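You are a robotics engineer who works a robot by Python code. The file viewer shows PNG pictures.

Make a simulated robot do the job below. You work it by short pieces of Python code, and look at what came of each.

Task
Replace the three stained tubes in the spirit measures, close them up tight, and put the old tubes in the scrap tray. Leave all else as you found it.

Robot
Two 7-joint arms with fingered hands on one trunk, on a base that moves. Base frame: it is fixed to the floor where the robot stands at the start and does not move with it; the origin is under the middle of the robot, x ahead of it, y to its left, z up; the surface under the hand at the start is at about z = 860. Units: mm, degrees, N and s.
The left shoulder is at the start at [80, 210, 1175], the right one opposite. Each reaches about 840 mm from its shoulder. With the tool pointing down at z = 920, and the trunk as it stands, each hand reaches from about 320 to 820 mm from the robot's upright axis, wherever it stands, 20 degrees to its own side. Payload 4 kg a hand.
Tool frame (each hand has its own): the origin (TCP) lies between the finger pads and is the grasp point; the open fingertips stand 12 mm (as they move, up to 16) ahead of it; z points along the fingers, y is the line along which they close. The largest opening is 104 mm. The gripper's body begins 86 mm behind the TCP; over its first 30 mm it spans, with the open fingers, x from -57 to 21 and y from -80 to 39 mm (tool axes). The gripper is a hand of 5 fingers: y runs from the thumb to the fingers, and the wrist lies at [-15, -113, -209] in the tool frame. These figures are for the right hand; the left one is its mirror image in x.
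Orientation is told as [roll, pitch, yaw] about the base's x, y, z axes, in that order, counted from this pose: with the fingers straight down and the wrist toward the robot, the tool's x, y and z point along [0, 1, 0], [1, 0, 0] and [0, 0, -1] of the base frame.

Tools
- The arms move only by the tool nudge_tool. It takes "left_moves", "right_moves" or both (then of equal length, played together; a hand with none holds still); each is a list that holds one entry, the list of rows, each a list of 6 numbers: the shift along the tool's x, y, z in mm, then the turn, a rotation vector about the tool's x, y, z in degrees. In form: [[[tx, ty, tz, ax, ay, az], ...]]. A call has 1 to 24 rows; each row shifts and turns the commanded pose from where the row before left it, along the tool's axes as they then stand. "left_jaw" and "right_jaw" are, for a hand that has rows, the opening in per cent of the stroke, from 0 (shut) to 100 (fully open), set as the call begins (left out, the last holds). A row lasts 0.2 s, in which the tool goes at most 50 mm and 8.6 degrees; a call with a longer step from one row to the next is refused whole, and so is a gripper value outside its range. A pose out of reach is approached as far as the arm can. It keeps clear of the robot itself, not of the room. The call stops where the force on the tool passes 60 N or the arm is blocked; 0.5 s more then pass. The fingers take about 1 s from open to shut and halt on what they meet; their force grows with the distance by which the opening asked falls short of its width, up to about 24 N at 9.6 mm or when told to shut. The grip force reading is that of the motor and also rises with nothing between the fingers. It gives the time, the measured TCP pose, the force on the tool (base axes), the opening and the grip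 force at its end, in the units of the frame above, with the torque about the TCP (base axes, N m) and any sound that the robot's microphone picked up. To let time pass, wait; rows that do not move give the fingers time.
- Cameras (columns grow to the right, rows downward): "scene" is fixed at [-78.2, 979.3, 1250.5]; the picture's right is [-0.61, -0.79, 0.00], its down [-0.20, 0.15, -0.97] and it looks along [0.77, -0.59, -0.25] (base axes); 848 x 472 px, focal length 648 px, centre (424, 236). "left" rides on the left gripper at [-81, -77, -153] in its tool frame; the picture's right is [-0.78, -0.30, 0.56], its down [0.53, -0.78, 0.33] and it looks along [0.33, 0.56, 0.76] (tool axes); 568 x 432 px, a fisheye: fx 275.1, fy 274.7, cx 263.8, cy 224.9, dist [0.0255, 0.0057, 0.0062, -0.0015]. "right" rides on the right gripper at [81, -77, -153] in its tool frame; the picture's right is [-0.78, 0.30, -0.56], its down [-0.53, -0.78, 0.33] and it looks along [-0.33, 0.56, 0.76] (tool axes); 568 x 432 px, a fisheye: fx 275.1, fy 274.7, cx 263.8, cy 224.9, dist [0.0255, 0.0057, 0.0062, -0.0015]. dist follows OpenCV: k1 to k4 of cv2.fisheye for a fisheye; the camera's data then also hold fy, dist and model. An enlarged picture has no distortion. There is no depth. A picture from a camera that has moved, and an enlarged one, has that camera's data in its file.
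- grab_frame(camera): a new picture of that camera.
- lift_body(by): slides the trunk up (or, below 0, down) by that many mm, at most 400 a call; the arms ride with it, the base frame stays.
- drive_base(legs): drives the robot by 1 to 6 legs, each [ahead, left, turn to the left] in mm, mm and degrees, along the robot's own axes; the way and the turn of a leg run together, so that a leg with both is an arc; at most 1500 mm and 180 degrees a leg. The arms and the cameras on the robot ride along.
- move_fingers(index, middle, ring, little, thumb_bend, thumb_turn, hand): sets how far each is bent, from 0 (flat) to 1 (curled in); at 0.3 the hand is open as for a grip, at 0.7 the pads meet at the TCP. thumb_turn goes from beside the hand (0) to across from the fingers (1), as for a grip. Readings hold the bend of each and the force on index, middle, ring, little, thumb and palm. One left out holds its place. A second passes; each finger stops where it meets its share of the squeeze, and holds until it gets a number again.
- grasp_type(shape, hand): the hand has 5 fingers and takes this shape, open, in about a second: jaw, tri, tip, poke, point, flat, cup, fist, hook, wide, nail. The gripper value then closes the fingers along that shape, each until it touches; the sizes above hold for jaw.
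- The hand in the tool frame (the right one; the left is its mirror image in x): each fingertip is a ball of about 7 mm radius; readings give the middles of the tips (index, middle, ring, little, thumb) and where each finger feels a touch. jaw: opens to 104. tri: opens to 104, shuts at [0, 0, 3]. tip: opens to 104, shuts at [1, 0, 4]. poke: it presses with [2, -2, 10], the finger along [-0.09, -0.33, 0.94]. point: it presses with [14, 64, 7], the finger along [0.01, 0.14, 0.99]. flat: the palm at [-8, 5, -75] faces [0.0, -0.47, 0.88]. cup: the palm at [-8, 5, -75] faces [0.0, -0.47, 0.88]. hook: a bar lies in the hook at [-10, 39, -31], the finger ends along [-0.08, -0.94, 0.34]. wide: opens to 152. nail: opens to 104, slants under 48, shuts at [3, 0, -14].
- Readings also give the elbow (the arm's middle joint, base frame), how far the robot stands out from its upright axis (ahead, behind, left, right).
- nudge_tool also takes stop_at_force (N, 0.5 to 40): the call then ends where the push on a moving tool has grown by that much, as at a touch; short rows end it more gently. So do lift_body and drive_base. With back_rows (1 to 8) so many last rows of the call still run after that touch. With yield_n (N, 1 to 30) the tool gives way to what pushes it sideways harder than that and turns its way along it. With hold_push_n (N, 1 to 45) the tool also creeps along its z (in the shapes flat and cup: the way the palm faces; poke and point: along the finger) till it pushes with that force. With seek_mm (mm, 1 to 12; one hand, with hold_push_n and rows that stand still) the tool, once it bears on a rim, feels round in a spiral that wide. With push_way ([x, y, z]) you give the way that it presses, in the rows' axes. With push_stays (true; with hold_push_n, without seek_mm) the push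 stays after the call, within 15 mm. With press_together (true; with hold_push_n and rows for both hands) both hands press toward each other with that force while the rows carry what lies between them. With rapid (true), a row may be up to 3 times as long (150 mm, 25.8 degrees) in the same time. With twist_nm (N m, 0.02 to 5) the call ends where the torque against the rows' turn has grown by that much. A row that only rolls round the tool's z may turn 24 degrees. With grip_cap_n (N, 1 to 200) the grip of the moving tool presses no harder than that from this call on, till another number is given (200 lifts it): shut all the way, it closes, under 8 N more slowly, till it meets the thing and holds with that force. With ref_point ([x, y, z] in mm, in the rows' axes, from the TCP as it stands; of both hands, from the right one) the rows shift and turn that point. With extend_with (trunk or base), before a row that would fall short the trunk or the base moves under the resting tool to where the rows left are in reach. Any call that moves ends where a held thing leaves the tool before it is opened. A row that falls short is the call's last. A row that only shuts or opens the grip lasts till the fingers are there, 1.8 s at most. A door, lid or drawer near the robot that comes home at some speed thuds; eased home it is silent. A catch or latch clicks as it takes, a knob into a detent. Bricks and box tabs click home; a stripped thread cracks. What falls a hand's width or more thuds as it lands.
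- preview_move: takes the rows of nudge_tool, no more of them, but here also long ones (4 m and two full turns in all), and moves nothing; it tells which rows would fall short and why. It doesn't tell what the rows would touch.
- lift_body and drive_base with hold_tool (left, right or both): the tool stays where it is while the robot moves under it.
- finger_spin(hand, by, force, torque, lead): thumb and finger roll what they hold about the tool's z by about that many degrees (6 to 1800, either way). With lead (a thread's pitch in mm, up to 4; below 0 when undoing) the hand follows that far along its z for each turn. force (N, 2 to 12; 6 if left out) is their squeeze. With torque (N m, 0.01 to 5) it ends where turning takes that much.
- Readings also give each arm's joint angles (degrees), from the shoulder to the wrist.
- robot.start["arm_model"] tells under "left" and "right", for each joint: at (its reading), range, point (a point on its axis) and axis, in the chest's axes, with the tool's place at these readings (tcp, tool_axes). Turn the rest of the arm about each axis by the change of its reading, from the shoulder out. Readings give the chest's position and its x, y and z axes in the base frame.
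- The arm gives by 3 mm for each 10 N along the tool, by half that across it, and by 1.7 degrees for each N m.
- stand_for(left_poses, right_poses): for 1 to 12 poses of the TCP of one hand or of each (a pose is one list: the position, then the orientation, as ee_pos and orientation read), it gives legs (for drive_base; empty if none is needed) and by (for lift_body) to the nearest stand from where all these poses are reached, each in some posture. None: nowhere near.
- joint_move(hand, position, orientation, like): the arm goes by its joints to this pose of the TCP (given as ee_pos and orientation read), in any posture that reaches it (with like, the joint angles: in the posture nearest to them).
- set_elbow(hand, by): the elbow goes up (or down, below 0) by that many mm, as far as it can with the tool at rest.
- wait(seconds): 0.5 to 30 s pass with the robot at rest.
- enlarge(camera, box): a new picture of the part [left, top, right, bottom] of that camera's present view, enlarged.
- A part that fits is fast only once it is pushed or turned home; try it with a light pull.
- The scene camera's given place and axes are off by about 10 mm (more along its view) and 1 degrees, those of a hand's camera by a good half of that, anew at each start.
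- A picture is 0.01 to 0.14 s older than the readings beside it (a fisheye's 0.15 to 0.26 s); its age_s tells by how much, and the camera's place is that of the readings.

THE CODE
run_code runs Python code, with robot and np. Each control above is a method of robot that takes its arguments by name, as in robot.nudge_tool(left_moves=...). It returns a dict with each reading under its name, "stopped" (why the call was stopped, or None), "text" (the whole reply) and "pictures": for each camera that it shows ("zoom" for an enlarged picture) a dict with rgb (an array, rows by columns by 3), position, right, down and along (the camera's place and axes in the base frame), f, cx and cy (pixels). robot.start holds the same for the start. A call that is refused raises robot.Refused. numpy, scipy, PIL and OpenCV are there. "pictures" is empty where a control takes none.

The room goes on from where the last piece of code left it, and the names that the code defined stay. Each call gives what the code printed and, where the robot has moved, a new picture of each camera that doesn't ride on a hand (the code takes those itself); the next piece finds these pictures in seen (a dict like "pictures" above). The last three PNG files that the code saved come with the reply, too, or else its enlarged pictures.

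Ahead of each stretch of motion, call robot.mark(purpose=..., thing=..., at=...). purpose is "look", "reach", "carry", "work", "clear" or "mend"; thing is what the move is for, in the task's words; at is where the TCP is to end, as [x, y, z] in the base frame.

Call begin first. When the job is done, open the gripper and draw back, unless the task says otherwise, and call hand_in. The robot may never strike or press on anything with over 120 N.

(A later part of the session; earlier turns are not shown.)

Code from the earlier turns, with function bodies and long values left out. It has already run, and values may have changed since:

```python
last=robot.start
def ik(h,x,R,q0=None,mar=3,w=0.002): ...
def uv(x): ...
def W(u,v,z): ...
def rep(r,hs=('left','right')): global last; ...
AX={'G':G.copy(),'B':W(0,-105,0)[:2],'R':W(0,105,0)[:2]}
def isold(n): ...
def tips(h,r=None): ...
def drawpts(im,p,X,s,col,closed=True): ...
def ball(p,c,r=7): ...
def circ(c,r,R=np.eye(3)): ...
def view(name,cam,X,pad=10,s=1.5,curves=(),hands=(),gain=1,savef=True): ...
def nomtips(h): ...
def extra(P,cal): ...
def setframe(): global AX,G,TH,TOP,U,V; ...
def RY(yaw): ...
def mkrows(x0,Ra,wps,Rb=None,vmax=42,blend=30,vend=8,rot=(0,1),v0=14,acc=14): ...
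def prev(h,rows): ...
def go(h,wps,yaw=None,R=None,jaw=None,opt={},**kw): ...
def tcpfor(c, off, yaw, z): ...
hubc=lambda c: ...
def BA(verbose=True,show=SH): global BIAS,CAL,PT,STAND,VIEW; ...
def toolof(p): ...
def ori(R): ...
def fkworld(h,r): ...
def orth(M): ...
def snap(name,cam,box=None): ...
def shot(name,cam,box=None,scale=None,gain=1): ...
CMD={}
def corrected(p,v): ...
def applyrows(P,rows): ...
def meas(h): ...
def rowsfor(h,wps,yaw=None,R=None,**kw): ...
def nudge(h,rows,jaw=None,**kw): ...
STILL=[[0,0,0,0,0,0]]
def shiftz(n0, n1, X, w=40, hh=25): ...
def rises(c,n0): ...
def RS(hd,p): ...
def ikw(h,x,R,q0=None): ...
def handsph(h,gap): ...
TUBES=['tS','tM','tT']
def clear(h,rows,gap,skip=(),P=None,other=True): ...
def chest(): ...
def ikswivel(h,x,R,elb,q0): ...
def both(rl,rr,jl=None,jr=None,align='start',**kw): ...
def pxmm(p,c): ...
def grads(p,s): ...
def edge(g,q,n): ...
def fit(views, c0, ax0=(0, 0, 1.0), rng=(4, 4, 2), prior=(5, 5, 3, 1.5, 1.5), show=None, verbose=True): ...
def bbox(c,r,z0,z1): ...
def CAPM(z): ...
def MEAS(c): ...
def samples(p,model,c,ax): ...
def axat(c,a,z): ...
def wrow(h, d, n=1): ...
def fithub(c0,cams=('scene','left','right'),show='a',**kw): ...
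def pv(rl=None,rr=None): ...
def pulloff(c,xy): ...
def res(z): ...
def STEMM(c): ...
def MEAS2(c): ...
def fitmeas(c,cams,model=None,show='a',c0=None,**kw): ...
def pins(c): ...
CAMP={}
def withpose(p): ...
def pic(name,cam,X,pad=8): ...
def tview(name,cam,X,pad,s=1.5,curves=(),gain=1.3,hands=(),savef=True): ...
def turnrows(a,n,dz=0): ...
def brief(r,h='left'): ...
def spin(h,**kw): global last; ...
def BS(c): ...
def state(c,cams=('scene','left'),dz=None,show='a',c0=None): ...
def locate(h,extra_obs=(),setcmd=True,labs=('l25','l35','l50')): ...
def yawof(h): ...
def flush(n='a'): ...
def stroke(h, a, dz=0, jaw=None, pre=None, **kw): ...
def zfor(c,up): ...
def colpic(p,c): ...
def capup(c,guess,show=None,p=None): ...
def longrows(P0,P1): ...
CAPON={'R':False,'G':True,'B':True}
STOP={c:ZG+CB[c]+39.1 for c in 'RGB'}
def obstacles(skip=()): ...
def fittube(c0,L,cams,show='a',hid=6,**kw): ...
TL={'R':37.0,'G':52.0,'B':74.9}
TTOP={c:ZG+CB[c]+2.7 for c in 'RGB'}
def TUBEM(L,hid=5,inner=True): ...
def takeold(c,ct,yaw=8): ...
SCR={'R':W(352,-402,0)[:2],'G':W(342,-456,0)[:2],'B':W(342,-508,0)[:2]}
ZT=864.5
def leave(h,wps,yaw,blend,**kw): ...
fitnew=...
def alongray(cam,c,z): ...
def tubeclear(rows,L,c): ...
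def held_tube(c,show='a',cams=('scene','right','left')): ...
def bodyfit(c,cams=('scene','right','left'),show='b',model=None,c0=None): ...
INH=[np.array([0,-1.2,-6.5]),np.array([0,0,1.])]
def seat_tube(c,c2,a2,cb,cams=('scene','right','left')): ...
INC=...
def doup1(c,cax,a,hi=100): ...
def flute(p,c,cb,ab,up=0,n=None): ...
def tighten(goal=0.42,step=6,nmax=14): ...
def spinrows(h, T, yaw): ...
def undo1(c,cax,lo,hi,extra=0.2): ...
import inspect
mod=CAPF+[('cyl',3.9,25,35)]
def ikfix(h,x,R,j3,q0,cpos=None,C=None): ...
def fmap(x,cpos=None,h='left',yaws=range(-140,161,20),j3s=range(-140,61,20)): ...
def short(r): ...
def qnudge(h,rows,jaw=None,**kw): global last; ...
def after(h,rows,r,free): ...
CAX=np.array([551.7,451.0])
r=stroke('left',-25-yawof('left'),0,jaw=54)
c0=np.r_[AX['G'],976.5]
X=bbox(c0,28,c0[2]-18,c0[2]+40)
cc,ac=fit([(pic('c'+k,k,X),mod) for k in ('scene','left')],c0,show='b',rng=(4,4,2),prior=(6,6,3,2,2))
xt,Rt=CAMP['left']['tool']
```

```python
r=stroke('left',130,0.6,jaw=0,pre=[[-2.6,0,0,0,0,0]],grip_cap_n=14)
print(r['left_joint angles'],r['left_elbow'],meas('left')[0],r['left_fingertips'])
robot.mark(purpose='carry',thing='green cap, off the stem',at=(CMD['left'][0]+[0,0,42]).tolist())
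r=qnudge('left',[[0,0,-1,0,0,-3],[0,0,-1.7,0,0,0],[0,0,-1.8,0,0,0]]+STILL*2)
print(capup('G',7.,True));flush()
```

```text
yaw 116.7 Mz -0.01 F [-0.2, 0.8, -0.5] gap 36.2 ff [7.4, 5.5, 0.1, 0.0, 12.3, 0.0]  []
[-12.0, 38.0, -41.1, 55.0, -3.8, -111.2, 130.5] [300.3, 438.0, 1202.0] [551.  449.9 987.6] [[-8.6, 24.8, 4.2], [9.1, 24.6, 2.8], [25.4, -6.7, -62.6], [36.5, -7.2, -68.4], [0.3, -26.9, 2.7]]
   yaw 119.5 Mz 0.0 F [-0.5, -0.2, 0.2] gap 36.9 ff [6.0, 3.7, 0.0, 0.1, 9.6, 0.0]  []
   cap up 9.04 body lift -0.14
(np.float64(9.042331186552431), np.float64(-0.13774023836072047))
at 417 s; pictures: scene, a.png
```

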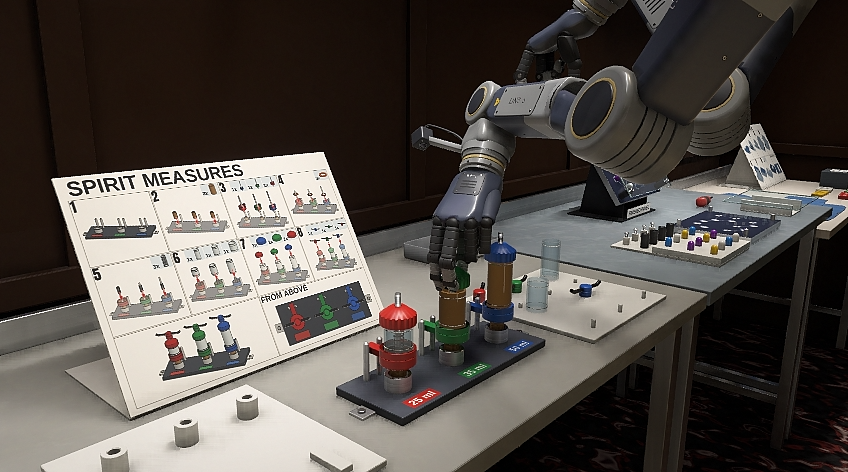

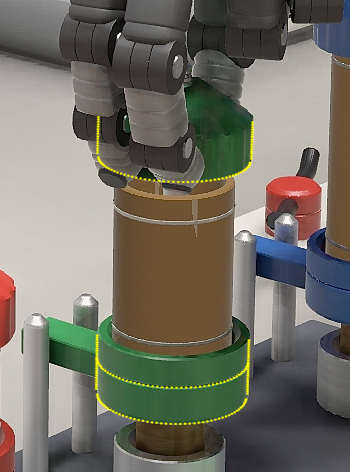

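```python
print(SCR,PT,TUBES,CAPON,STOP,TTOP,TL,INH,INC)
def reach(h,x,yaw,dz,q0=None):
    C=orth(np.array(last['chest axes']).T);c=np.array(last['chest position'])+[0,0,dz]
    q,e=ik(h,C.T@(x-c),C.T@RY(yaw),last[h+'_joint angles'] if q0 is None else q0);return np.round(q),round(e,1)
for nm,x,yaw in[('G old',np.r_[AX['G'],TTOP['G']-4.5],8),('B old',np.r_[AX['B'],TTOP['B']-4.5],8),('scrG',W(*SCR['G'],ZT+52-4.5) if len(SCR['G'])==2 else SCR['G'],0),('scrB',W(*SCR['B'],ZT+75-4.5) if len(SCR['B'])==2 else SCR['B'],0),('tM',PT['tM']-[0,0,6.5],8),('tT',PT['tT']-[0,0,6.5],8)]:
    print(nm,x,[(dz,reach('right',x,yaw,dz)[1],reach('right',x,yaw,dz)[0][3]) for dz in(0,-40,-80,-110,-140)])
```

```text
{'R': array([977.1, 128.2]), 'G': array([978.2,  73.3]), 'B': array([988.6,  22.4])} {'fFR': array([639. , 312.1, 872.1]), 'fNR': array([529.1, 289.1, 872.5]), 'gpBL': array([612.9, 367.9, 924.1]), 'gpBR': array([617.3, 346. , 924.3]), 'gpGR': array([596.1, 447.8, 924.4]), 'l25a': array([476. , 567.7, 874.1]), 'l25b': array([486. , 519. , 874.1]), 'l25c': array([505.5, 522.9, 874. ]), 'l25d': array([495.5, 571.7, 874.1]), 'l35a': array([497. , 465.4, 874.1]), 'l35b': array([506.9, 416.6, 874.1]), 'l35c': array([526.4, 420.6, 874. ]), 'l35d': array([516.4, 469.3, 874. ]), 'l50a': array([517.9, 362.9, 874.1]), 'l50b': array([527.9, 314.1, 874.1]), 'l50c': array([547.4, 318.1, 874. ]), 'l50d': array([537.4, 366.9, 874. ]), 'p1': array([523.3, 186.5, 883.2]), 'p2': array([542.4,  94. , 883.2]), 'p3': array([561.4,   0.7, 883.3]), 'pA': array([491.6, 223.8, 868.8]), 'pB': array([548.2, -48.2, 868.8]), 'pC': array([797.2,   5.2, 868.8]), 'pD': array([741.2, 276.2, 868.8]), 'q1': array([654.6, 213.5, 876.3]), 'q2': array([673.4, 120.6, 876.3]), 'q3': array([692.2,  28.2, 876.4]), 'scR': array([583.9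, 287.7, 868.5]), 'tM': array([631. , 199.9, 922.3]), 'tS': array([559.9, 153.2, 907.8]), 'tT': array([740.7,  48. , 944.7]), 'tipBL': array([ 564.7,  390.2, 1043.6]), 'tipBR': array([ 581.7,  307.1, 1044.3]), 'topB': array([ 572.5,  348.7, 1043.5]), 'topG': array([ 551.5,  451.3, 1020.8]), 'topR': array([ 530.4,  553.8, 1006. ]), 'trFL': array([1039.7,  180.3,  895. ]), 'trFR': array([1077.4,    0.1,  895. ]), 'trNL': array([925.8, 156.4, 894.9])} ['tM', 'tT'] {'R': True, 'G': True, 'B': True} {'R': 997.2, 'G': 1012.1, 'B': 1035.0} {'R': 960.8000000000001, 'G': 975.7, 'B': 998.6000000000001} {'R': 37.0, 'G': 52.0, 'B': 74.9} [array([-0.3, -1. , -5.9]), array([ 0., -0.,  1.])] [array([-1.3, -1.1, 13.7]), array([-0., -0.,  1.])]
G old [551.5 451.3 971.2] [(0, np.float64(0.0), np.float64(64.0)), (-40, np.float64(0.0), np.float64(70.0)), (-80, np.float64(0.0), np.float64(75.0)), (-110, np.float64(0.0), np.float64(79.0)), (-140, np.float64(0.0), np.float64(81.0))]
B old [572.5 348.7 994.1] [(0, np.float64(0.0), np.float64(88.0)), (-40, np.float64(0.0), np.float64(94.0)), (-80, np.float64(0.0), np.float64(99.0)), (-110, np.float64(0.0), np.float64(102.0)), (-140, np.float64(0.0), np.float64(104.0))]
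scrG [1495.   719.7  912. ] [(0, np.float64(654.4), np.float64(5.0)), (-40, np.float64(642.4), np.float64(5.0)), (-80, np.float64(631.5), np.float64(5.0)), (-110, np.float64(624.1), np.float64(5.0)), (-140, np.float64(617.3), np.float64(5.0))]
scrB [1515.5  671.9  935. ] [(0, np.float64(641.0), np.float64(5.0)), (-40, np.float64(629.6), np.float64(5.0)), (-80, np.float64(619.3), np.float64(5.0)), (-110, np.float64(612.3), np.float64(5.0)), (-140, np.float64(606.0), np.float64(5.0))]
tM [631.  199.9 915.8] [(0, np.float64(0.0), np.float64(88.0)), (-40, np.float64(0.0), np.float64(96.0)), (-80, np.float64(0.0), np.float64(103.0)), (-110, np.float64(0.0), np.float64(107.0)), (-140, np.float64(0.0), np.float64(112.0))]
tT [740.7  48.  938.2] [(0, np.float64(0.0), np.float64(81.0)), (-40, np.float64(0.0), np.float64(88.0)), (-80, np.float64(0.0), np.float64(94.0)), (-110, np.float64(0.0), np.float64(98.0)), (-140, np.float64(0.0), np.float64(102.0))]
at 417 s; pictures: none, as the robot has not moved
```

```python
for c in 'GB':
    x=np.r_[SCR[c],ZT+TL[c]-4.5];print(c,uv(x),[(dz,reach('right',x,0,dz)[1],reach('right',x,0,dz)[0][3]) for dz in(0,-40,-60,-80,-110,-140)])
CAPON['G']=False
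CMD['right']=meas('right')
x0=CMD['left'][0]
rl=rowsfor('left',[x0+[0,0,60],W(0,120,1150),W(-20,345,1230)],-20,blend=[20,80],v0=8,acc=9,vmax=46,rot=(0.08,1))
hov=np.r_[AX['G'],STOP['G']+42]
rr=rowsfor('right',[W(5,-90,1150),hov],8,blend=60,vmax=40)
print(len(rl),len(rr))
n=len(rl);rr2=STILL*(n+1-len(rr))+rr;rl2=rl+STILL
clear('left',rl,45,skip='G');clear('right',rr,56,other=False)
def gap2(rl,rr):
    Pl,Pr=CMD['left'],CMD['right'];Sl,Sr=handsph('left',45),handsph('right',56);o=[]
    for a,b in zip(rl,rr):
        Pl=applyrows(Pl,[a]);Pr=applyrows(Pr,[b]);Xl=Pl[0]+Sl[:,:3]@Pl[1].T;Xr=Pr[0]+Sr[:,:3]@Pr[1].T
        o.append(int((np.linalg.norm(Xl[:,None]-Xr[None],axis=2)-Sl[:,3:4]-Sr[:,3]).min()))
    print('hands gap',o)
gap2(rl2,rr2);pv(rl2,rr2)
```

```text
G [ 342. -456.] [(0, np.float64(31.1), np.float64(5.0)), (-40, np.float64(12.8), np.float64(5.0)), (-60, np.float64(4.5), np.float64(5.0)), (-80, np.float64(0.0), np.float64(10.0)), (-110, np.float64(0.0), np.float64(21.0)), (-140, np.float64(0.0), np.float64(28.0))]
B [ 342. -508.] [(0, np.float64(28.3), np.float64(5.0)), (-40, np.float64(11.5), np.float64(5.0)), (-60, np.float64(4.0), np.float64(5.0)), (-80, np.float64(0.0), np.float64(10.0)), (-110, np.float64(0.0), np.float64(20.0)), (-140, np.float64(0.0), np.float64(27.0))]
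23 12
clear {'B': 36}
clear {'Gstem': 41}
hands gap [120, 120, 110, 95, 83, 88, 100, 118, 141, 169, 201, 221, 228, 226, 217, 212, 210, 210, 211, 214, 219, 225, 228, 227]
   preview: every row is in reach
at 417 s; pictures: scene
```

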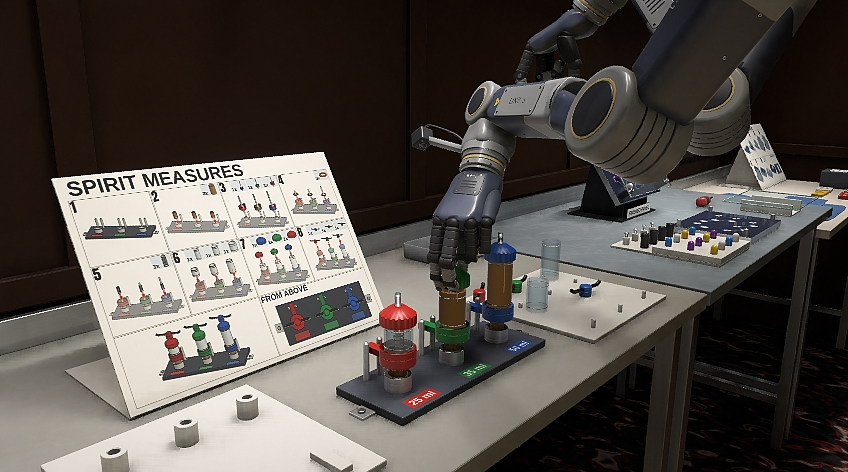

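```python
rr2=STILL*10+rr+STILL*2;gap2(rl2,rr2)
robot.mark(purpose='reach',thing='old tube of the green 35 ml measure (left hand holds the cap aside)',at=[*AX['G'],TTOP['G']-4.5])
r=both(rl2,rr2,jr=56)
locate('right')
ct,at=fittube(np.r_[AX['G'],TTOP['G']],TL['G'],('scene','right'),rng=(4,4,1),prior=(5,5,1,1.5,1.5))
print(ct,at)
```

```text
hands gap [120, 120, 110, 95, 83, 88, 100, 118, 141, 169, 189, 184, 168, 156, 148, 145, 150, 162, 179, 196, 211, 221, 227, 227]
t 422.3 stopped: None
left [ 463.4  782.2 1229.6] uv [-19.8 341.9] ori [-0.1, 0.1, -8.3] F [0.1, 0.0, -1.3] M [0.0, -0.03, 0.01] gap 36.8 ff [6.6, 4.1, 0.1, 0.0, 9.3, 0.0] q [33.1, 56.0, 6.6, 67.1, 30.9, -107.7, -58.7]
right [ 554.2  451.1 1051.7] uv [ 2.6 -0.7] ori [0.0, 0.1, 19.7] F [-0.5, -0.5, 0.1] M [-0.05, 0.0, -0.01] gap 56.7 ff [0.0, 0.1, 0.0, 0.0, 0.0, 0.0] q [-77.8, 35.9, 51.6, 76.5, -49.0, -69.0, 36.5]
  > left joints allow a turn about the tool's z of: [60.0, -180.0]
  > right joints allow a turn about the tool's z of: [90.0, -160.0]
   cmd [ 462.6  785.2 1230. ] meas-cmd [-0.4 -1.7 -0.1]
   cmd [ 551.5  451.3 1054.1] meas-cmd [ 2.   0.3 -1.6]
locate right ['l25', 'l35', 'l50'] rms 0.02 corr [-0.83, 0.63, 1.56, 0.02, 0.01, 0.01] sd [0.43, 0.31, 0.23] true [ 553.3  452.3 1052.7] uv [2.  0.7] ori [-0.2  0.1 19.8] minus cmd [ 1.8  1.  -1.4]
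fit [551.  451.4 975.5] uv [-0.52, 0.22] lean(u,v) deg [-0.13, 0.63] inl [0.95, 0.96]
[551.  451.4 975.5] [-0.  0.  1.]
at 422 s; pictures: scene, a.png
```

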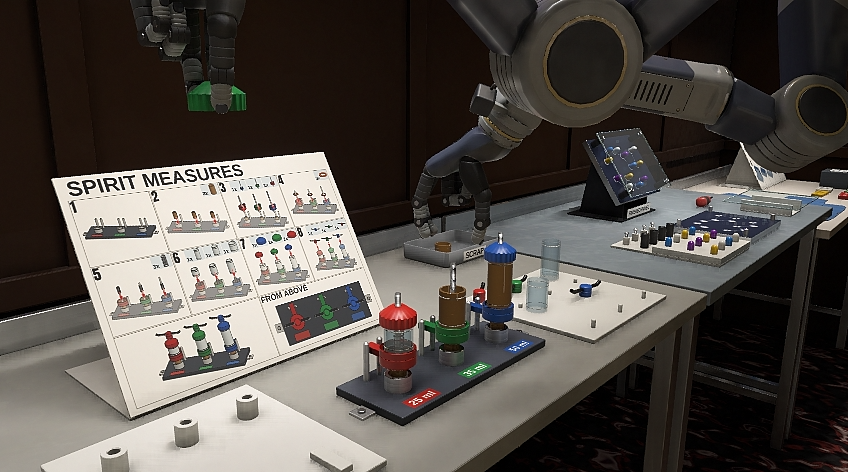

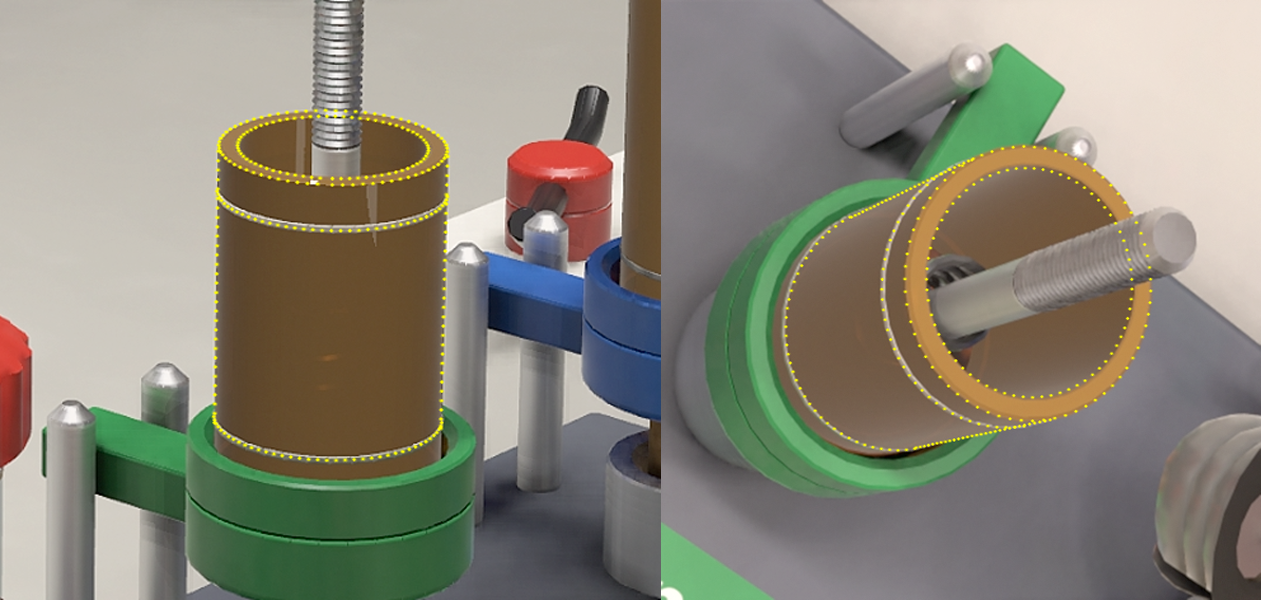

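```python
T=np.r_[ct[:2],ct[2]-4.5]
clear('right',rowsfor('right',[T+[0,0,40],T],8),56,skip='G')
up=takeold('G',ct)
locate('right')
shot('r1','right',None,1.3);shot('g1','scene',[400,190,500,370],1)
```

```text
clear {'Gpin': 35, 'B': 38}
t 424.0 stopped: None
right [550.3 449.3 971.5] uv [-1.6 -1.7] ori [0.1, -0.2, 19.1] F [0.2, 0.5, -0.6] M [-0.01, -0.02, 0.02] gap 56.7 ff [0.0, 0.1, 0.1, 0.1, 0.0, 0.0] q [-77.3, 31.5, 52.9, 65.5, -50.7, -58.0, 46.5]
  > right joints allow a turn about the tool's z of: [70.0, -140.0]
   cmd [551.  451.4 971. ] meas-cmd [-1.4 -1.4  1.5]
t 426.1 stopped: None
right [550.2 449.4 971.7] uv [-1.7 -1.6] ori [0.1, -0.2, 19.1] F [-0.3, -0.1, 0.7] M [-0.02, -0.01, 0.02] gap 29.0 ff [4.0, 4.8, 0.1, 0.0, 8.2, 0.1] q [-77.3, 31.5, 52.9, 65.6, -50.7, -58.0, 46.5]
  > right joints allow a turn about the tool's z of: [70.0, -140.0]
   cmd [551.  451.4 971. ] meas-cmd [-1.5 -1.3  1.7]
[[9.0, 19.2, 4.0], [-7.9, 20.2, 3.6], [-24.6, -6.9, -61.3], [-35.6, -7.8, -66.8], [-0.3, -24.2, 3.3]]
t 428.3 stopped: None
right [ 550.   450.9 1071.2] uv [-1.6 -0.1] ori [0.1, -0.2, 19.1] F [-0.1, -0.9, 0.5] M [0.03, 0.03, -0.01] gap 27.5 ff [5.3, 5.0, 0.0, 0.0, 11.1, 0.0] q [-79.0, 37.0, 51.7, 79.0, -49.9, -71.4, 35.7]
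  > right joints allow a turn about the tool's z of: [90.0, -170.0]
   cmd [ 551.   451.4 1069.6] meas-cmd [-1.7  0.2  2.6]
[[9.2, 19.6, 3.7], [-9.2, 19.5, 4.3], [-24.9, -5.3, -64.4], [-37.4, -5.3, -70.2], [-0.3, -24.2, 3.3]]
locate right ['l25', 'l35', 'l50'] rms 0.02 corr [-0.51, -0.47, -0.55, -0.03, -0.02, 0.09] sd [0.47, 0.35, 0.23] true [ 549.6  450.5 1070.2] uv [-2.  -0.3] ori [-0.  -0.2 19.3] minus cmd [-1.4 -0.8  0.6]
at 428 s; pictures: scene, r1.png, g1.png
```

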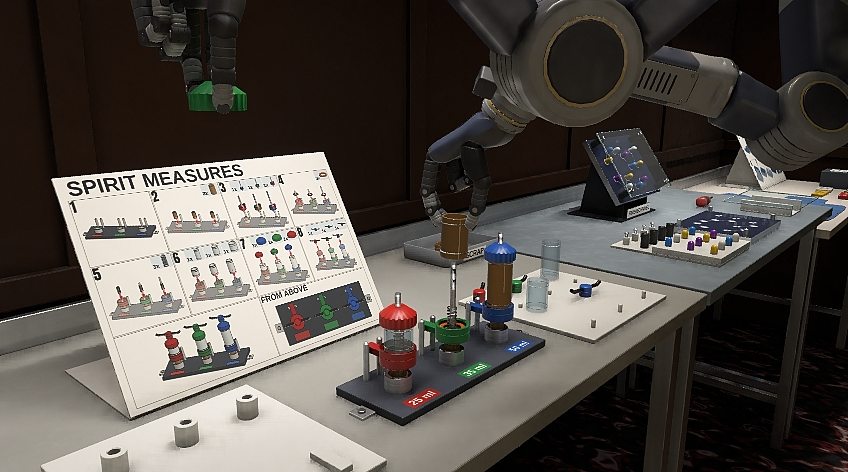

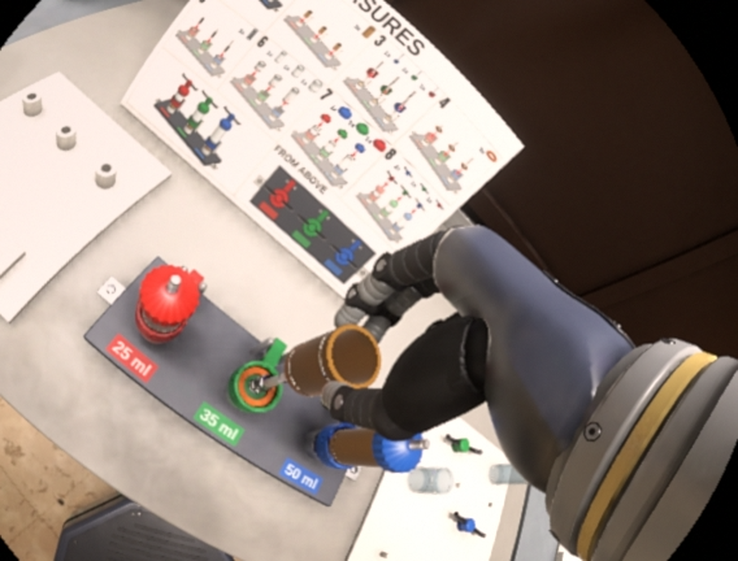

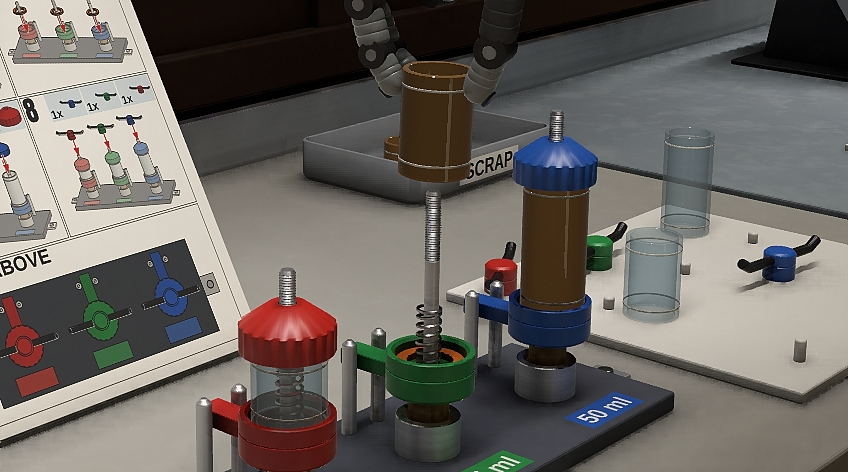

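```python
S=np.r_[SCR['G'],ZT+52-4.5]
rr=rowsfor('right',[W(55,-45,1098),W(130,-190,1085),S+[0,0,125]],0,blend=[35,90],v0=14,vmax=46,vend=10)
print(len(rr));clear('right',rr,36,skip='G');tubeclear(rr,52+1.5,'G');ok=pv(None,rr)
if ok:
    robot.mark(purpose='carry',thing='old tube of the green 35 ml measure, to the scrap tray',at=S.tolist())
    r=nudge('right',rr+STILL)
    shot('r1','right',None,1.5)
```

```text
16
clear {}
tube clear {'B': 33}
   preview: every row is in reach
t 432.8 stopped: None
right [ 980.5   73.  1034.8] uv [ 344.2 -456.8] ori [0.1, 0.1, 11.8] F [-0.3, -0.2, 0.2] M [0.01, -0.01, -0.01] gap 27.4 ff [5.4, 5.0, 0.0, 0.0, 10.5, 0.1] q [13.8, 61.7, 51.5, 24.7, -28.6, -43.9, -26.6]
  > right joints allow a turn about the tool's z of: [50.0, -20.0]
   cmd [ 978.2   73.3 1037. ] meas-cmd [ 1.7 -0.1 -1.9]
at 433 s; pictures: scene, r1.png
```

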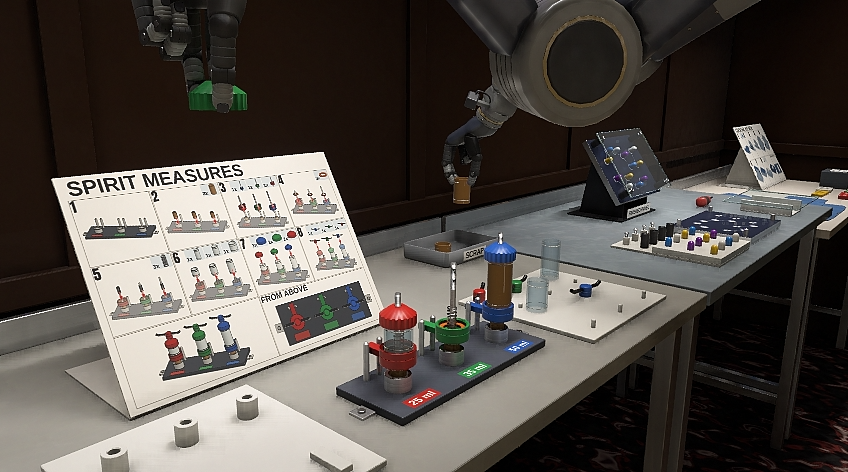

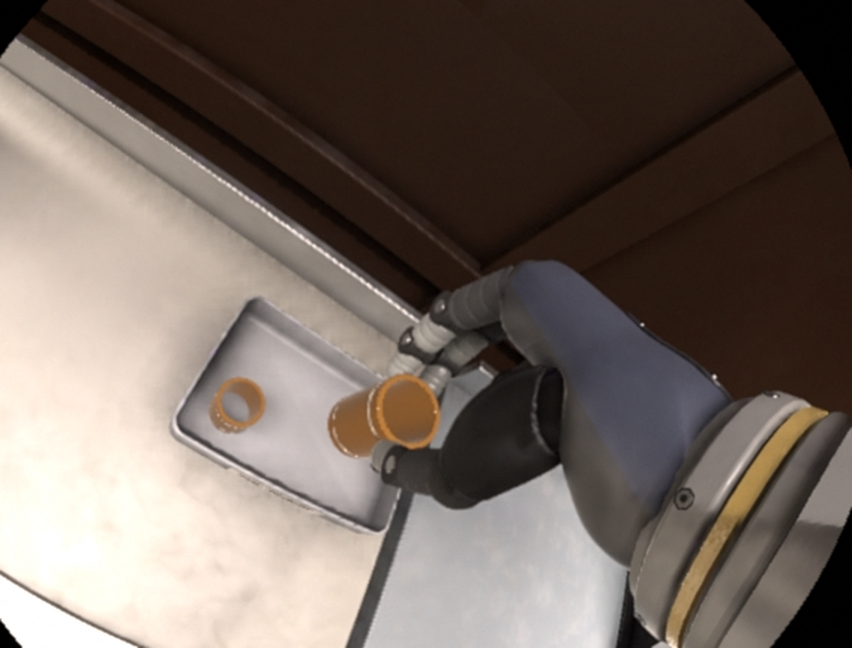

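```python
def trunk(by):
    r=rep(robot.lift_body(by=by))
    for h in('left','right'):CMD[h]=meas(h);CAMP.pop(h,None)
    print(r['chest position']);return r
r=trunk(-115)
z=CMD['right'][0][2];print(z)
r=nudge('right',wrow('right',[0,0,-(z-S[2]+5)],6),stop_at_force=2.5)
shot('r1','right',None,1.5);shot('g1','scene',[395,200,515,285],1,gain=1.3)
```

```text
t 434.8 stopped: None
left [ 464.2  781.8 1114.9] uv [-19.1 341.3] ori [0.0, 0.2, -8.3] F [0.1, -0.1, -0.8] M [0.0, -0.01, 0.01] gap 36.7 ff [6.5, 3.3, 0.0, 0.0, 9.5, 0.0] q [33.3, 56.1, 6.5, 67.2, 31.2, -107.9, -58.7]
right [979.3  72.2 922.1] uv [ 342.9 -457.3] ori [0.1, 0.1, 11.9] F [0.0, 1.3, -0.2] M [-0.02, 0.02, -0.02] gap 28.8 ff [6.5, 6.8, 0.0, 0.0, 11.4, 0.1] q [13.4, 62.0, 53.2, 25.0, -29.9, -44.0, -27.1]
[165.8, 161.0, 1331.0]
922.3763663308151
t 436.3 stopped: stopped in row 5 (right hand): the force on the tool changed by as much as was asked; the commanded pose now lies on the row's line, as far along as the tool got
right [979.1  73.1 913.4] uv [ 342.8 -456.4] ori [0.1, 0.2, 11.8] F [0.9, -0.7, 1.2] M [-0.03, 0.02, 0.01] gap 27.4 ff [6.6, 7.5, 0.0, 0.0, 11.6, 0.1] q [14.2, 61.8, 52.9, 23.3, -30.0, -42.6, -26.7]
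  > right joints allow a turn about the tool's z of: [40.0, -20.0]
  > stopped in row 5 (right hand): the force on the tool changed by as much as was asked; the commanded pose now lies on the row's line, as far along as the tool got
   cmd [978.5  73.3 913.7] meas-cmd [0. 0. 0.]
at 436 s; pictures: scene, r1.png, g1.png
```

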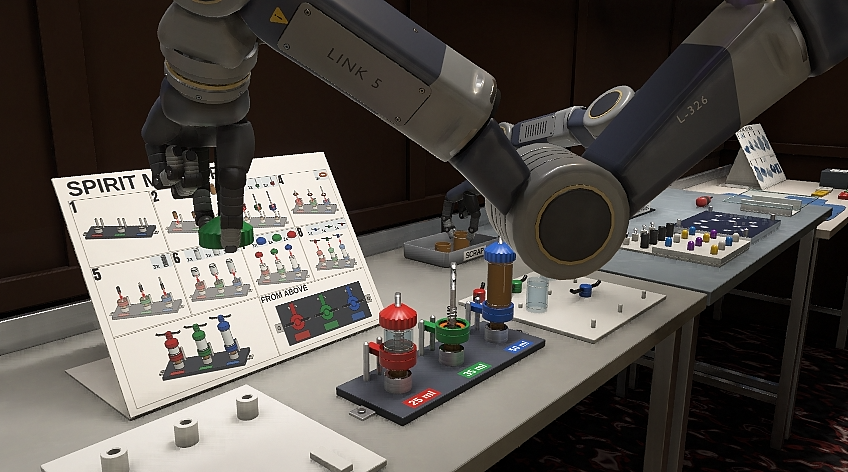

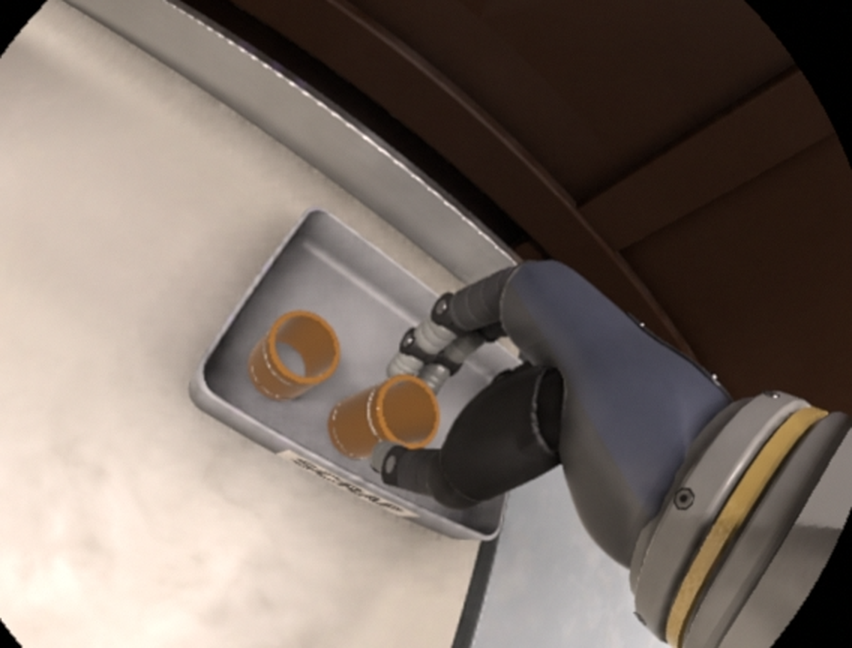

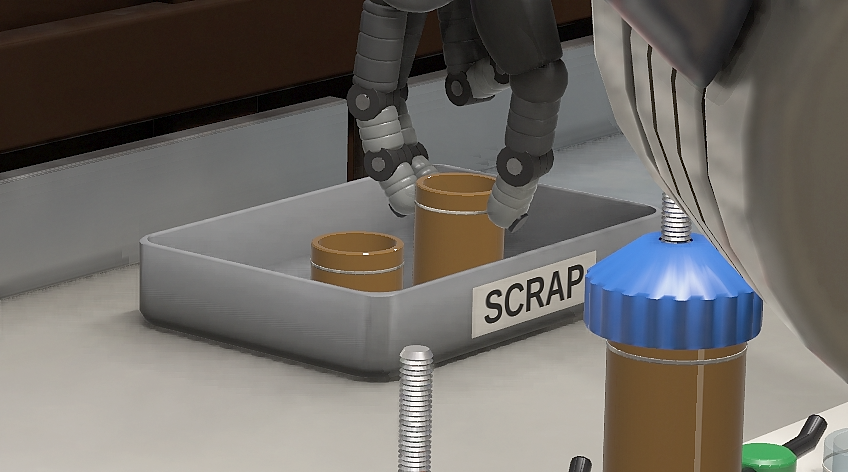

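```python
robot.mark(purpose='clear',thing='old tube of the green 35 ml measure',at=(CMD['right'][0]+[0,0,118]).tolist())
r=nudge('right',STILL+wrow('right',[0,0,3]),jaw=42)
r=trunk(115)
hov=PT['tM']+[0,0,42]
rr=rowsfor('right',[W(60,-285,1005),hov],8,blend=40,v0=16,vmax=46)
print(len(rr));clear('right',rr,56);ok=pv(None,rr)
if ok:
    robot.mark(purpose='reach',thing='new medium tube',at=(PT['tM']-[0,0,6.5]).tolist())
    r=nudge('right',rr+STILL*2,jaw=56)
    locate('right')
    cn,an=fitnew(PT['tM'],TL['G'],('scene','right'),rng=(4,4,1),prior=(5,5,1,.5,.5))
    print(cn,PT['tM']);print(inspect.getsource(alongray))
```

```text
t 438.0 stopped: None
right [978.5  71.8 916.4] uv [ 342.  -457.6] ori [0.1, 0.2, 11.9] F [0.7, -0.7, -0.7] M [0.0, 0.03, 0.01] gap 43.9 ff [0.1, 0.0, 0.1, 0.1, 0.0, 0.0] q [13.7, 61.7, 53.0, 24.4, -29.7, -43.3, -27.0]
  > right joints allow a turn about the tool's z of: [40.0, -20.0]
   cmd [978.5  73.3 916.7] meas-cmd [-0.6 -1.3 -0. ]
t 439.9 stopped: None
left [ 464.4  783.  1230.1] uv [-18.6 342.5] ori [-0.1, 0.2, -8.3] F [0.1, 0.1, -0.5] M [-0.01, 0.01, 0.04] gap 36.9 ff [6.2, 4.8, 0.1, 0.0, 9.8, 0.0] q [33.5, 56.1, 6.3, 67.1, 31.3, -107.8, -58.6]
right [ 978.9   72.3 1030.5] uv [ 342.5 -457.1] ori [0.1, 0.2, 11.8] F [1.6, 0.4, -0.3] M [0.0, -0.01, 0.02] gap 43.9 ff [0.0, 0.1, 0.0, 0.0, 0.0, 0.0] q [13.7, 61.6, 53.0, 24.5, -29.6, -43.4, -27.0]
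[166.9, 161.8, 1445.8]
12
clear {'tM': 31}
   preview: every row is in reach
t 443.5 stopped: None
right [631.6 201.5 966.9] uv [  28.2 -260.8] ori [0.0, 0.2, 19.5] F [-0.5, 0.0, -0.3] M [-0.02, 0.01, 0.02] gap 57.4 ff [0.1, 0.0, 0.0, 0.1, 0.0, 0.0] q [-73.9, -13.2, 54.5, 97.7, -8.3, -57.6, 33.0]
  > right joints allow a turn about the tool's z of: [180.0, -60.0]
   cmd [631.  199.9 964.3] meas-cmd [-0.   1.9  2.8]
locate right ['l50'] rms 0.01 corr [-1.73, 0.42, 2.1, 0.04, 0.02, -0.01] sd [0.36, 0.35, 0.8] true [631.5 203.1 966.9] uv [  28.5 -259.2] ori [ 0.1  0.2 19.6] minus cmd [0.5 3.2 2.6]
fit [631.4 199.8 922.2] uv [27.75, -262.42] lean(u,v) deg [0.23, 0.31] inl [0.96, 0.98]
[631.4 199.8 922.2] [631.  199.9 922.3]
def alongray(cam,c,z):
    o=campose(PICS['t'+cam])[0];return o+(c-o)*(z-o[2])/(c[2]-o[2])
at 443 s; pictures: scene, a.png
```

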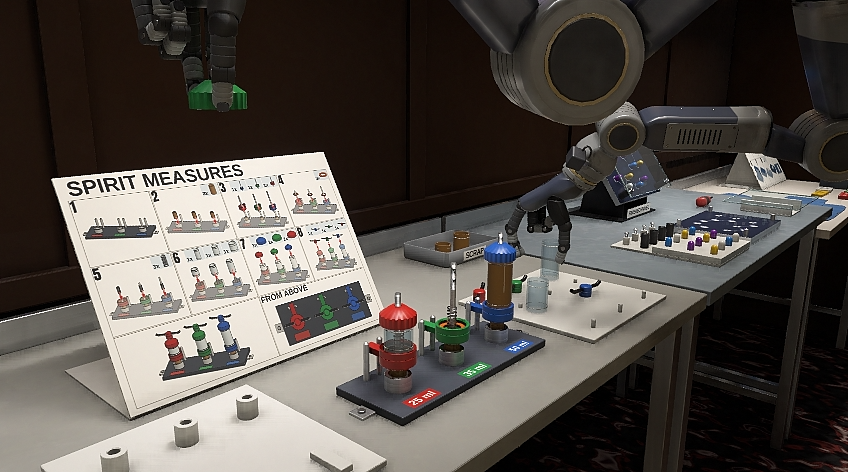

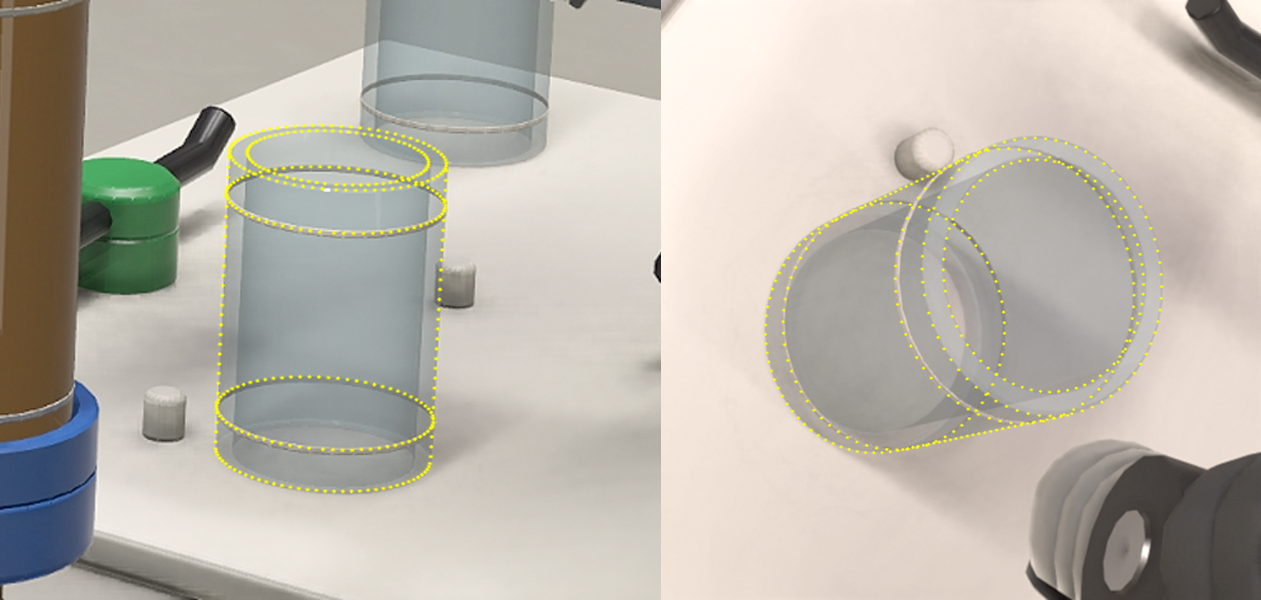

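```python
T=tcpfor(cn[:2],(0,-0.8),8,cn[2]-6.5-0.5)
r=go('right',[T+[0,0,25],T],8,blend=12,v0=8,acc=7,vmax=22,vend=6)
robot.mark(purpose='carry',thing='new medium tube, into the green 35 ml measure',at=[*AX['G'],TTOP['G']-6.5])
r=nudge('right',STILL*2,jaw=0,grip_cap_n=12);print(r['right_fingertips'])
TUBES.remove('tM')
x0=CMD['right'][0];zc=STOP['G']+10+TL['G']-6.5
rr=rowsfor('right',[x0+[0,0,60],W(50,-190,1060),W(52,-95,1095),W(15,-15,zc+12),np.r_[AX['G'],zc]],8,blend=[30,50,40,10],v0=8,acc=10,vmax=44,vend=6)
print(len(rr));clear('right',rr,36,skip='G');tubeclear(rr,52,'G');ok=pv(None,rr)
```

```text
t 444.8 stopped: None
right [634.  199.1 916.5] uv [  30.1 -263.6] ori [0.0, 0.2, 19.5] F [0.2, 0.1, 0.8] M [0.01, 0.0, 0.01] gap 57.4 ff [0.0, 0.0, 0.0, 0.1, 0.0, 0.0] q [-72.6, -13.0, 52.0, 88.2, -10.8, -48.3, 36.5]
  > right joints allow a turn about the tool's z of: [170.0, -50.0]
   cmd [632.2 200.1 915.2] meas-cmd [ 1.1 -0.4  1.9]
t 446.7 stopped: None
right [633.4 197.  915. ] uv [  29.1 -265.5] ori [0.0, 0.1, 19.5] F [0.2, -0.2, 0.9] M [0.01, 0.01, 0.04] gap 27.7 ff [3.5, 4.6, 0.1, 0.0, 7.8, 0.0] q [-72.5, -13.2, 52.0, 88.3, -10.7, -48.2, 36.4]
  > right joints allow a turn about the tool's z of: [170.0, -50.0]
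   cmd [632.2 200.1 915.2] meas-cmd [ 0.5 -2.5  0.4]
[[9.1, 19.2, 3.9], [-9.8, 19.9, 3.7], [-25.2, -6.8, -58.7], [-36.2, -7.9, -65.1], [-0.4, -24.4, 3.7]]
14
clear {'Bstem': 44, 'bench': 31}
tube clear {'B': 16, 'Bstem': 25}
   preview: every row is in reach
at 447 s; pictures: scene
```

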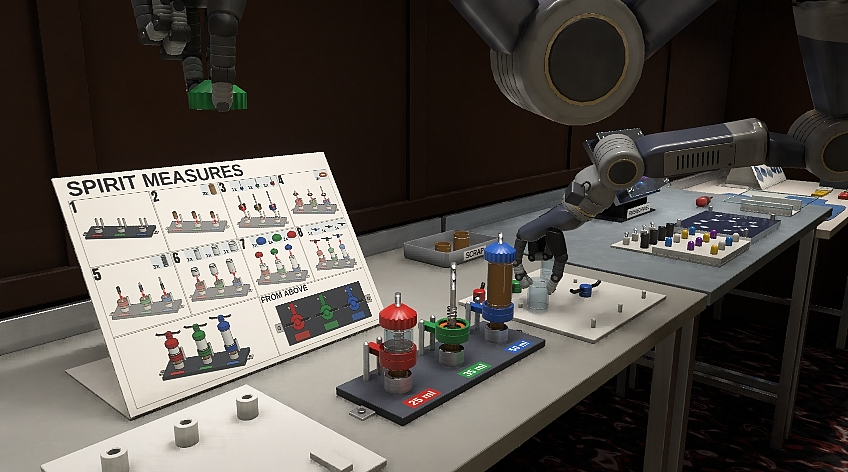

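```python
rr=rowsfor('right',[x0+[0,0,70],W(55,-200,1075),W(55,-95,1104),W(12,-12,zc+14),np.r_[AX['G'],zc]],8,blend=[30,50,40,10],v0=8,acc=10,vmax=44,vend=6)
tubeclear(rr,52,'G')
r=nudge('right',rr+STILL*2)
locate('right');INH[0]=np.array([0,-1.2,-6.5]);INH[1]=np.array([0,0,1.])
c2,a2=held_tube('G',cams=('scene','right'))
cb,ab=bodyfit('G',cams=('scene','right'))
```

```text
tube clear {'B': 24, 'Bstem': 28}
t 450.7 stopped: None
right [ 551.4  449.3 1066.9] uv [-0.5 -1.9] ori [0.3, -0.2, 19.4] F [0.7, 0.1, 0.0] M [-0.03, -0.02, 0.02] gap 27.3 ff [5.0, 6.3, 0.1, 0.0, 10.3, 0.0] q [-77.1, 35.5, 48.6, 79.0, -47.9, -72.1, 36.4]
  > right joints allow a turn about the tool's z of: [90.0, -160.0]
   cmd [ 551.5  451.3 1067.6] meas-cmd [-0.9 -1.5 -0.1]
locate right ['l25', 'l35', 'l50'] rms 0.02 corr [0.01, 0.82, -1.43, -0.04, -0.06, -0.0] sd [0.47, 0.34, 0.23] true [ 551.8  450.7 1067.4] uv [ 0.2 -0.6] ori [ 0.1 -0.1 19.5] minus cmd [ 0.2 -0.6 -0.2]
fit [ 550.5  449.2 1072.7] uv [-1.42, -1.79] lean(u,v) deg [0.09, -0.63] inl [0.83, 0.82]
   top in tool [-0.9 -1.7 -5.3] axis [ 0.5 -0.1] bottom [ 550.3  449.8 1020.7]
fit [550.4 450.7 919.2] uv [-1.17, -0.39] lean(u,v) deg [0.34, -0.08] inl [0.93, 0.95]
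at 451 s; pictures: scene, a.png, b.png
```

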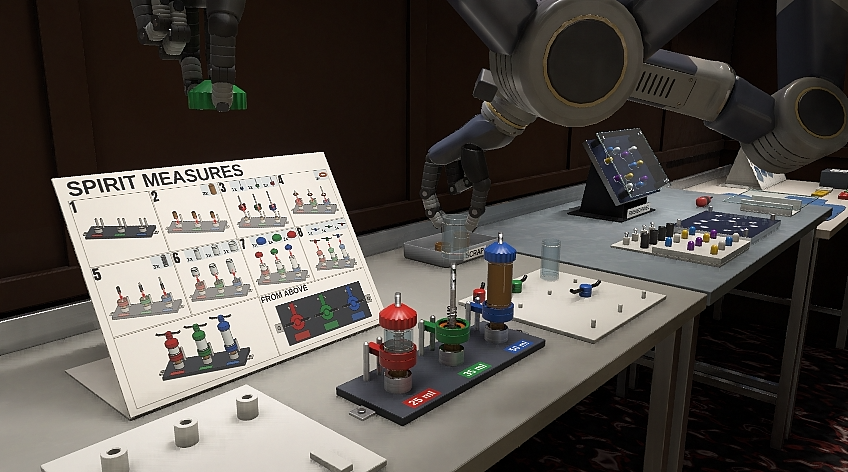

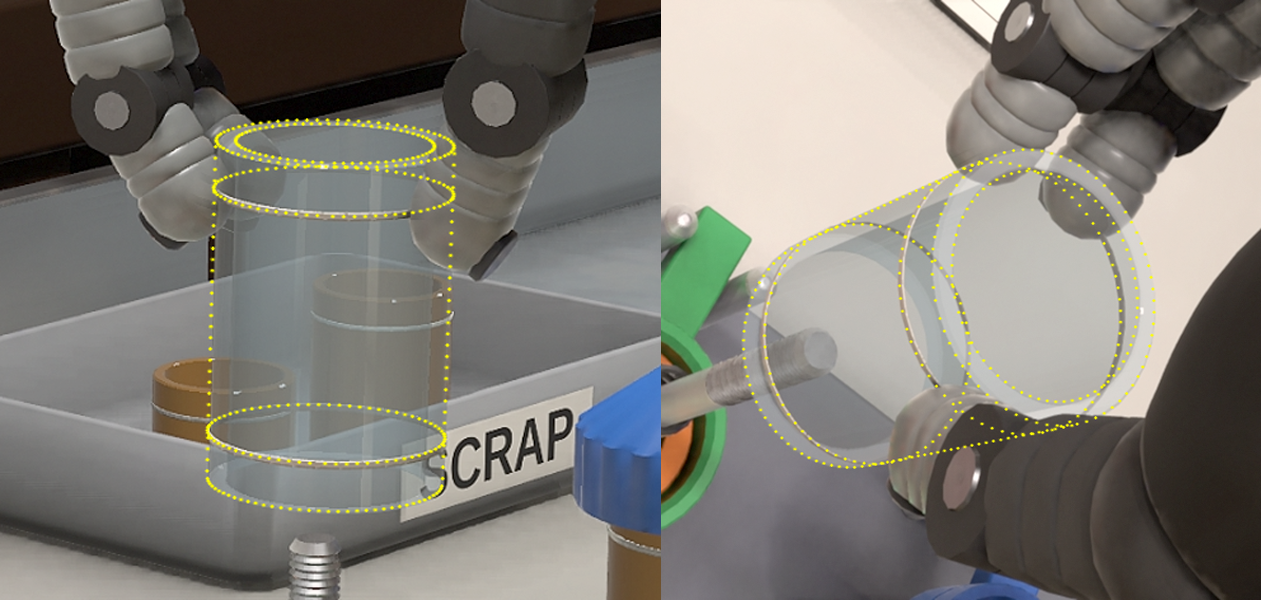

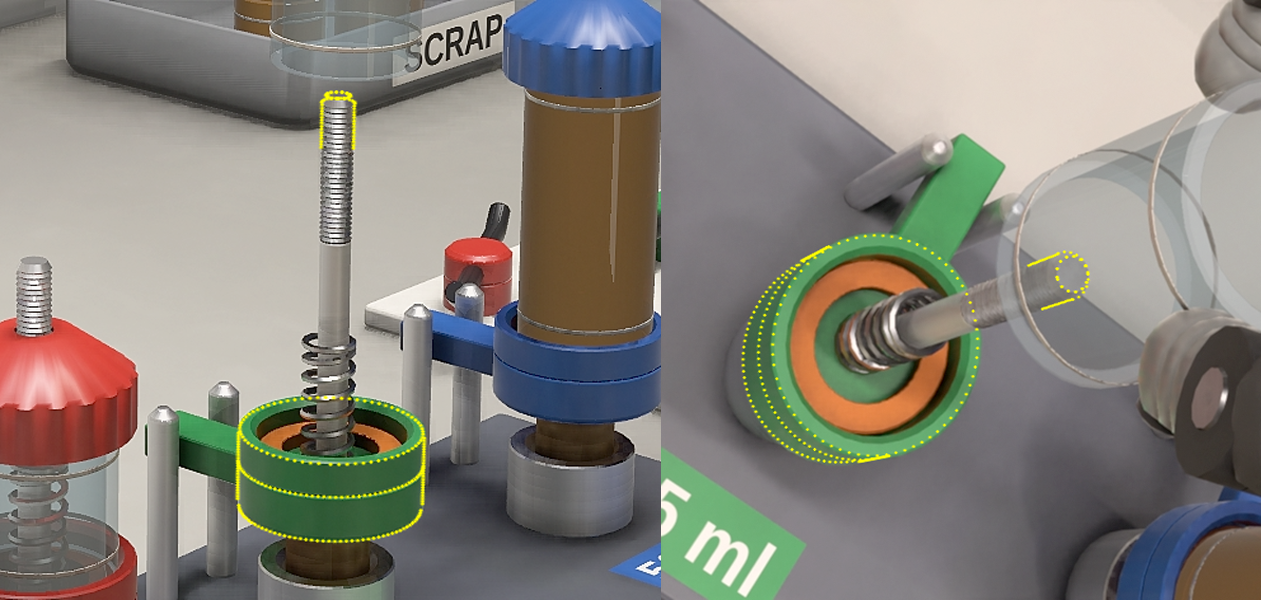

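```python
seat_tube('G',c2,a2,cb,cams=('scene','right'))
```

```text
t 452.6 stopped: None
right [551.4 449.4 976.9] uv [-0.5 -1.8] ori [0.2, -0.2, 19.4] F [0.4, -0.1, -0.3] M [-0.04, -0.01, -0.02] gap 27.3 ff [4.8, 6.4, 0.0, 0.0, 10.3, 0.1] q [-75.9, 30.7, 50.0, 66.6, -48.8, -59.4, 46.2]
  > right joints allow a turn about the tool's z of: [70.0, -140.0]
   cmd [551.9 451.6 978.7] meas-cmd [-0.9 -1.4 -1.6]
locate right ['l25', 'l35', 'l50'] rms 0.02 corr [0.06, -0.17, 0.83, -0.03, -0.02, 0.1] sd [0.26, 0.18, 0.19] true [552.5 449.7 978.5] uv [ 0.6 -1.8] ori [ 0.1 -0.1 19.5] minus cmd [ 0.5 -1.9 -0.2]
fit [551.3 448.  983.4] uv [-0.87, -3.18] lean(u,v) deg [0.22, -0.73] inl [0.84, 0.77]
   top in tool [-1.2 -1.6 -4.9] axis [ 0.7 -0.3] bottom [551.  448.6 931.4]
off [-0.5  2.1  0. ]
t 454.5 stopped: stopped in row 6 (right hand): the force on the tool changed by as much as was asked; the commanded pose now lies on the row's line, as far along as the tool got
right [551.  451.5 969.7] uv [-0.5  0.3] ori [0.3, -0.2, 19.4] F [-0.5, 0.6, 0.7] M [0.03, -0.03, -0.01] gap 27.1 ff [4.9, 7.4, 0.0, 0.0, 11.2, 0.1] q [-75.3, 30.7, 49.6, 64.6, -49.4, -58.2, 47.6]
  > right joints allow a turn about the tool's z of: [70.0, -140.0]
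  > stopped in row 6 (right hand): the force on the tool changed by as much as was asked; the commanded pose now lies on the row's line, as far along as the tool got
   cmd [551.  452.  970.3] meas-cmd [0. 0. 0.]
locate right ['l25', 'l35', 'l50'] rms 0.02 corr [-0.01, -0.45, -0.22, -0.09, -0.02, 0.01] sd [0.24, 0.16, 0.19] true [550.6 452.1 970. ] uv [-0.8  1. ] ori [ 0.1 -0.2 19.5] minus cmd [-0.4  0.1 -0.3]
fit [549.5 450.7 975.6] uv [-2.1, -0.14] lean(u,v) deg [-0.12, 0.35] inl [0.77, 0.78]
   top in tool [-1.  -1.5 -5.6] axis [-0.4 -0.2] bottom [549.6 450.4 923.6]
seat should be 975.7
at 454 s; pictures: scene, a.png
```

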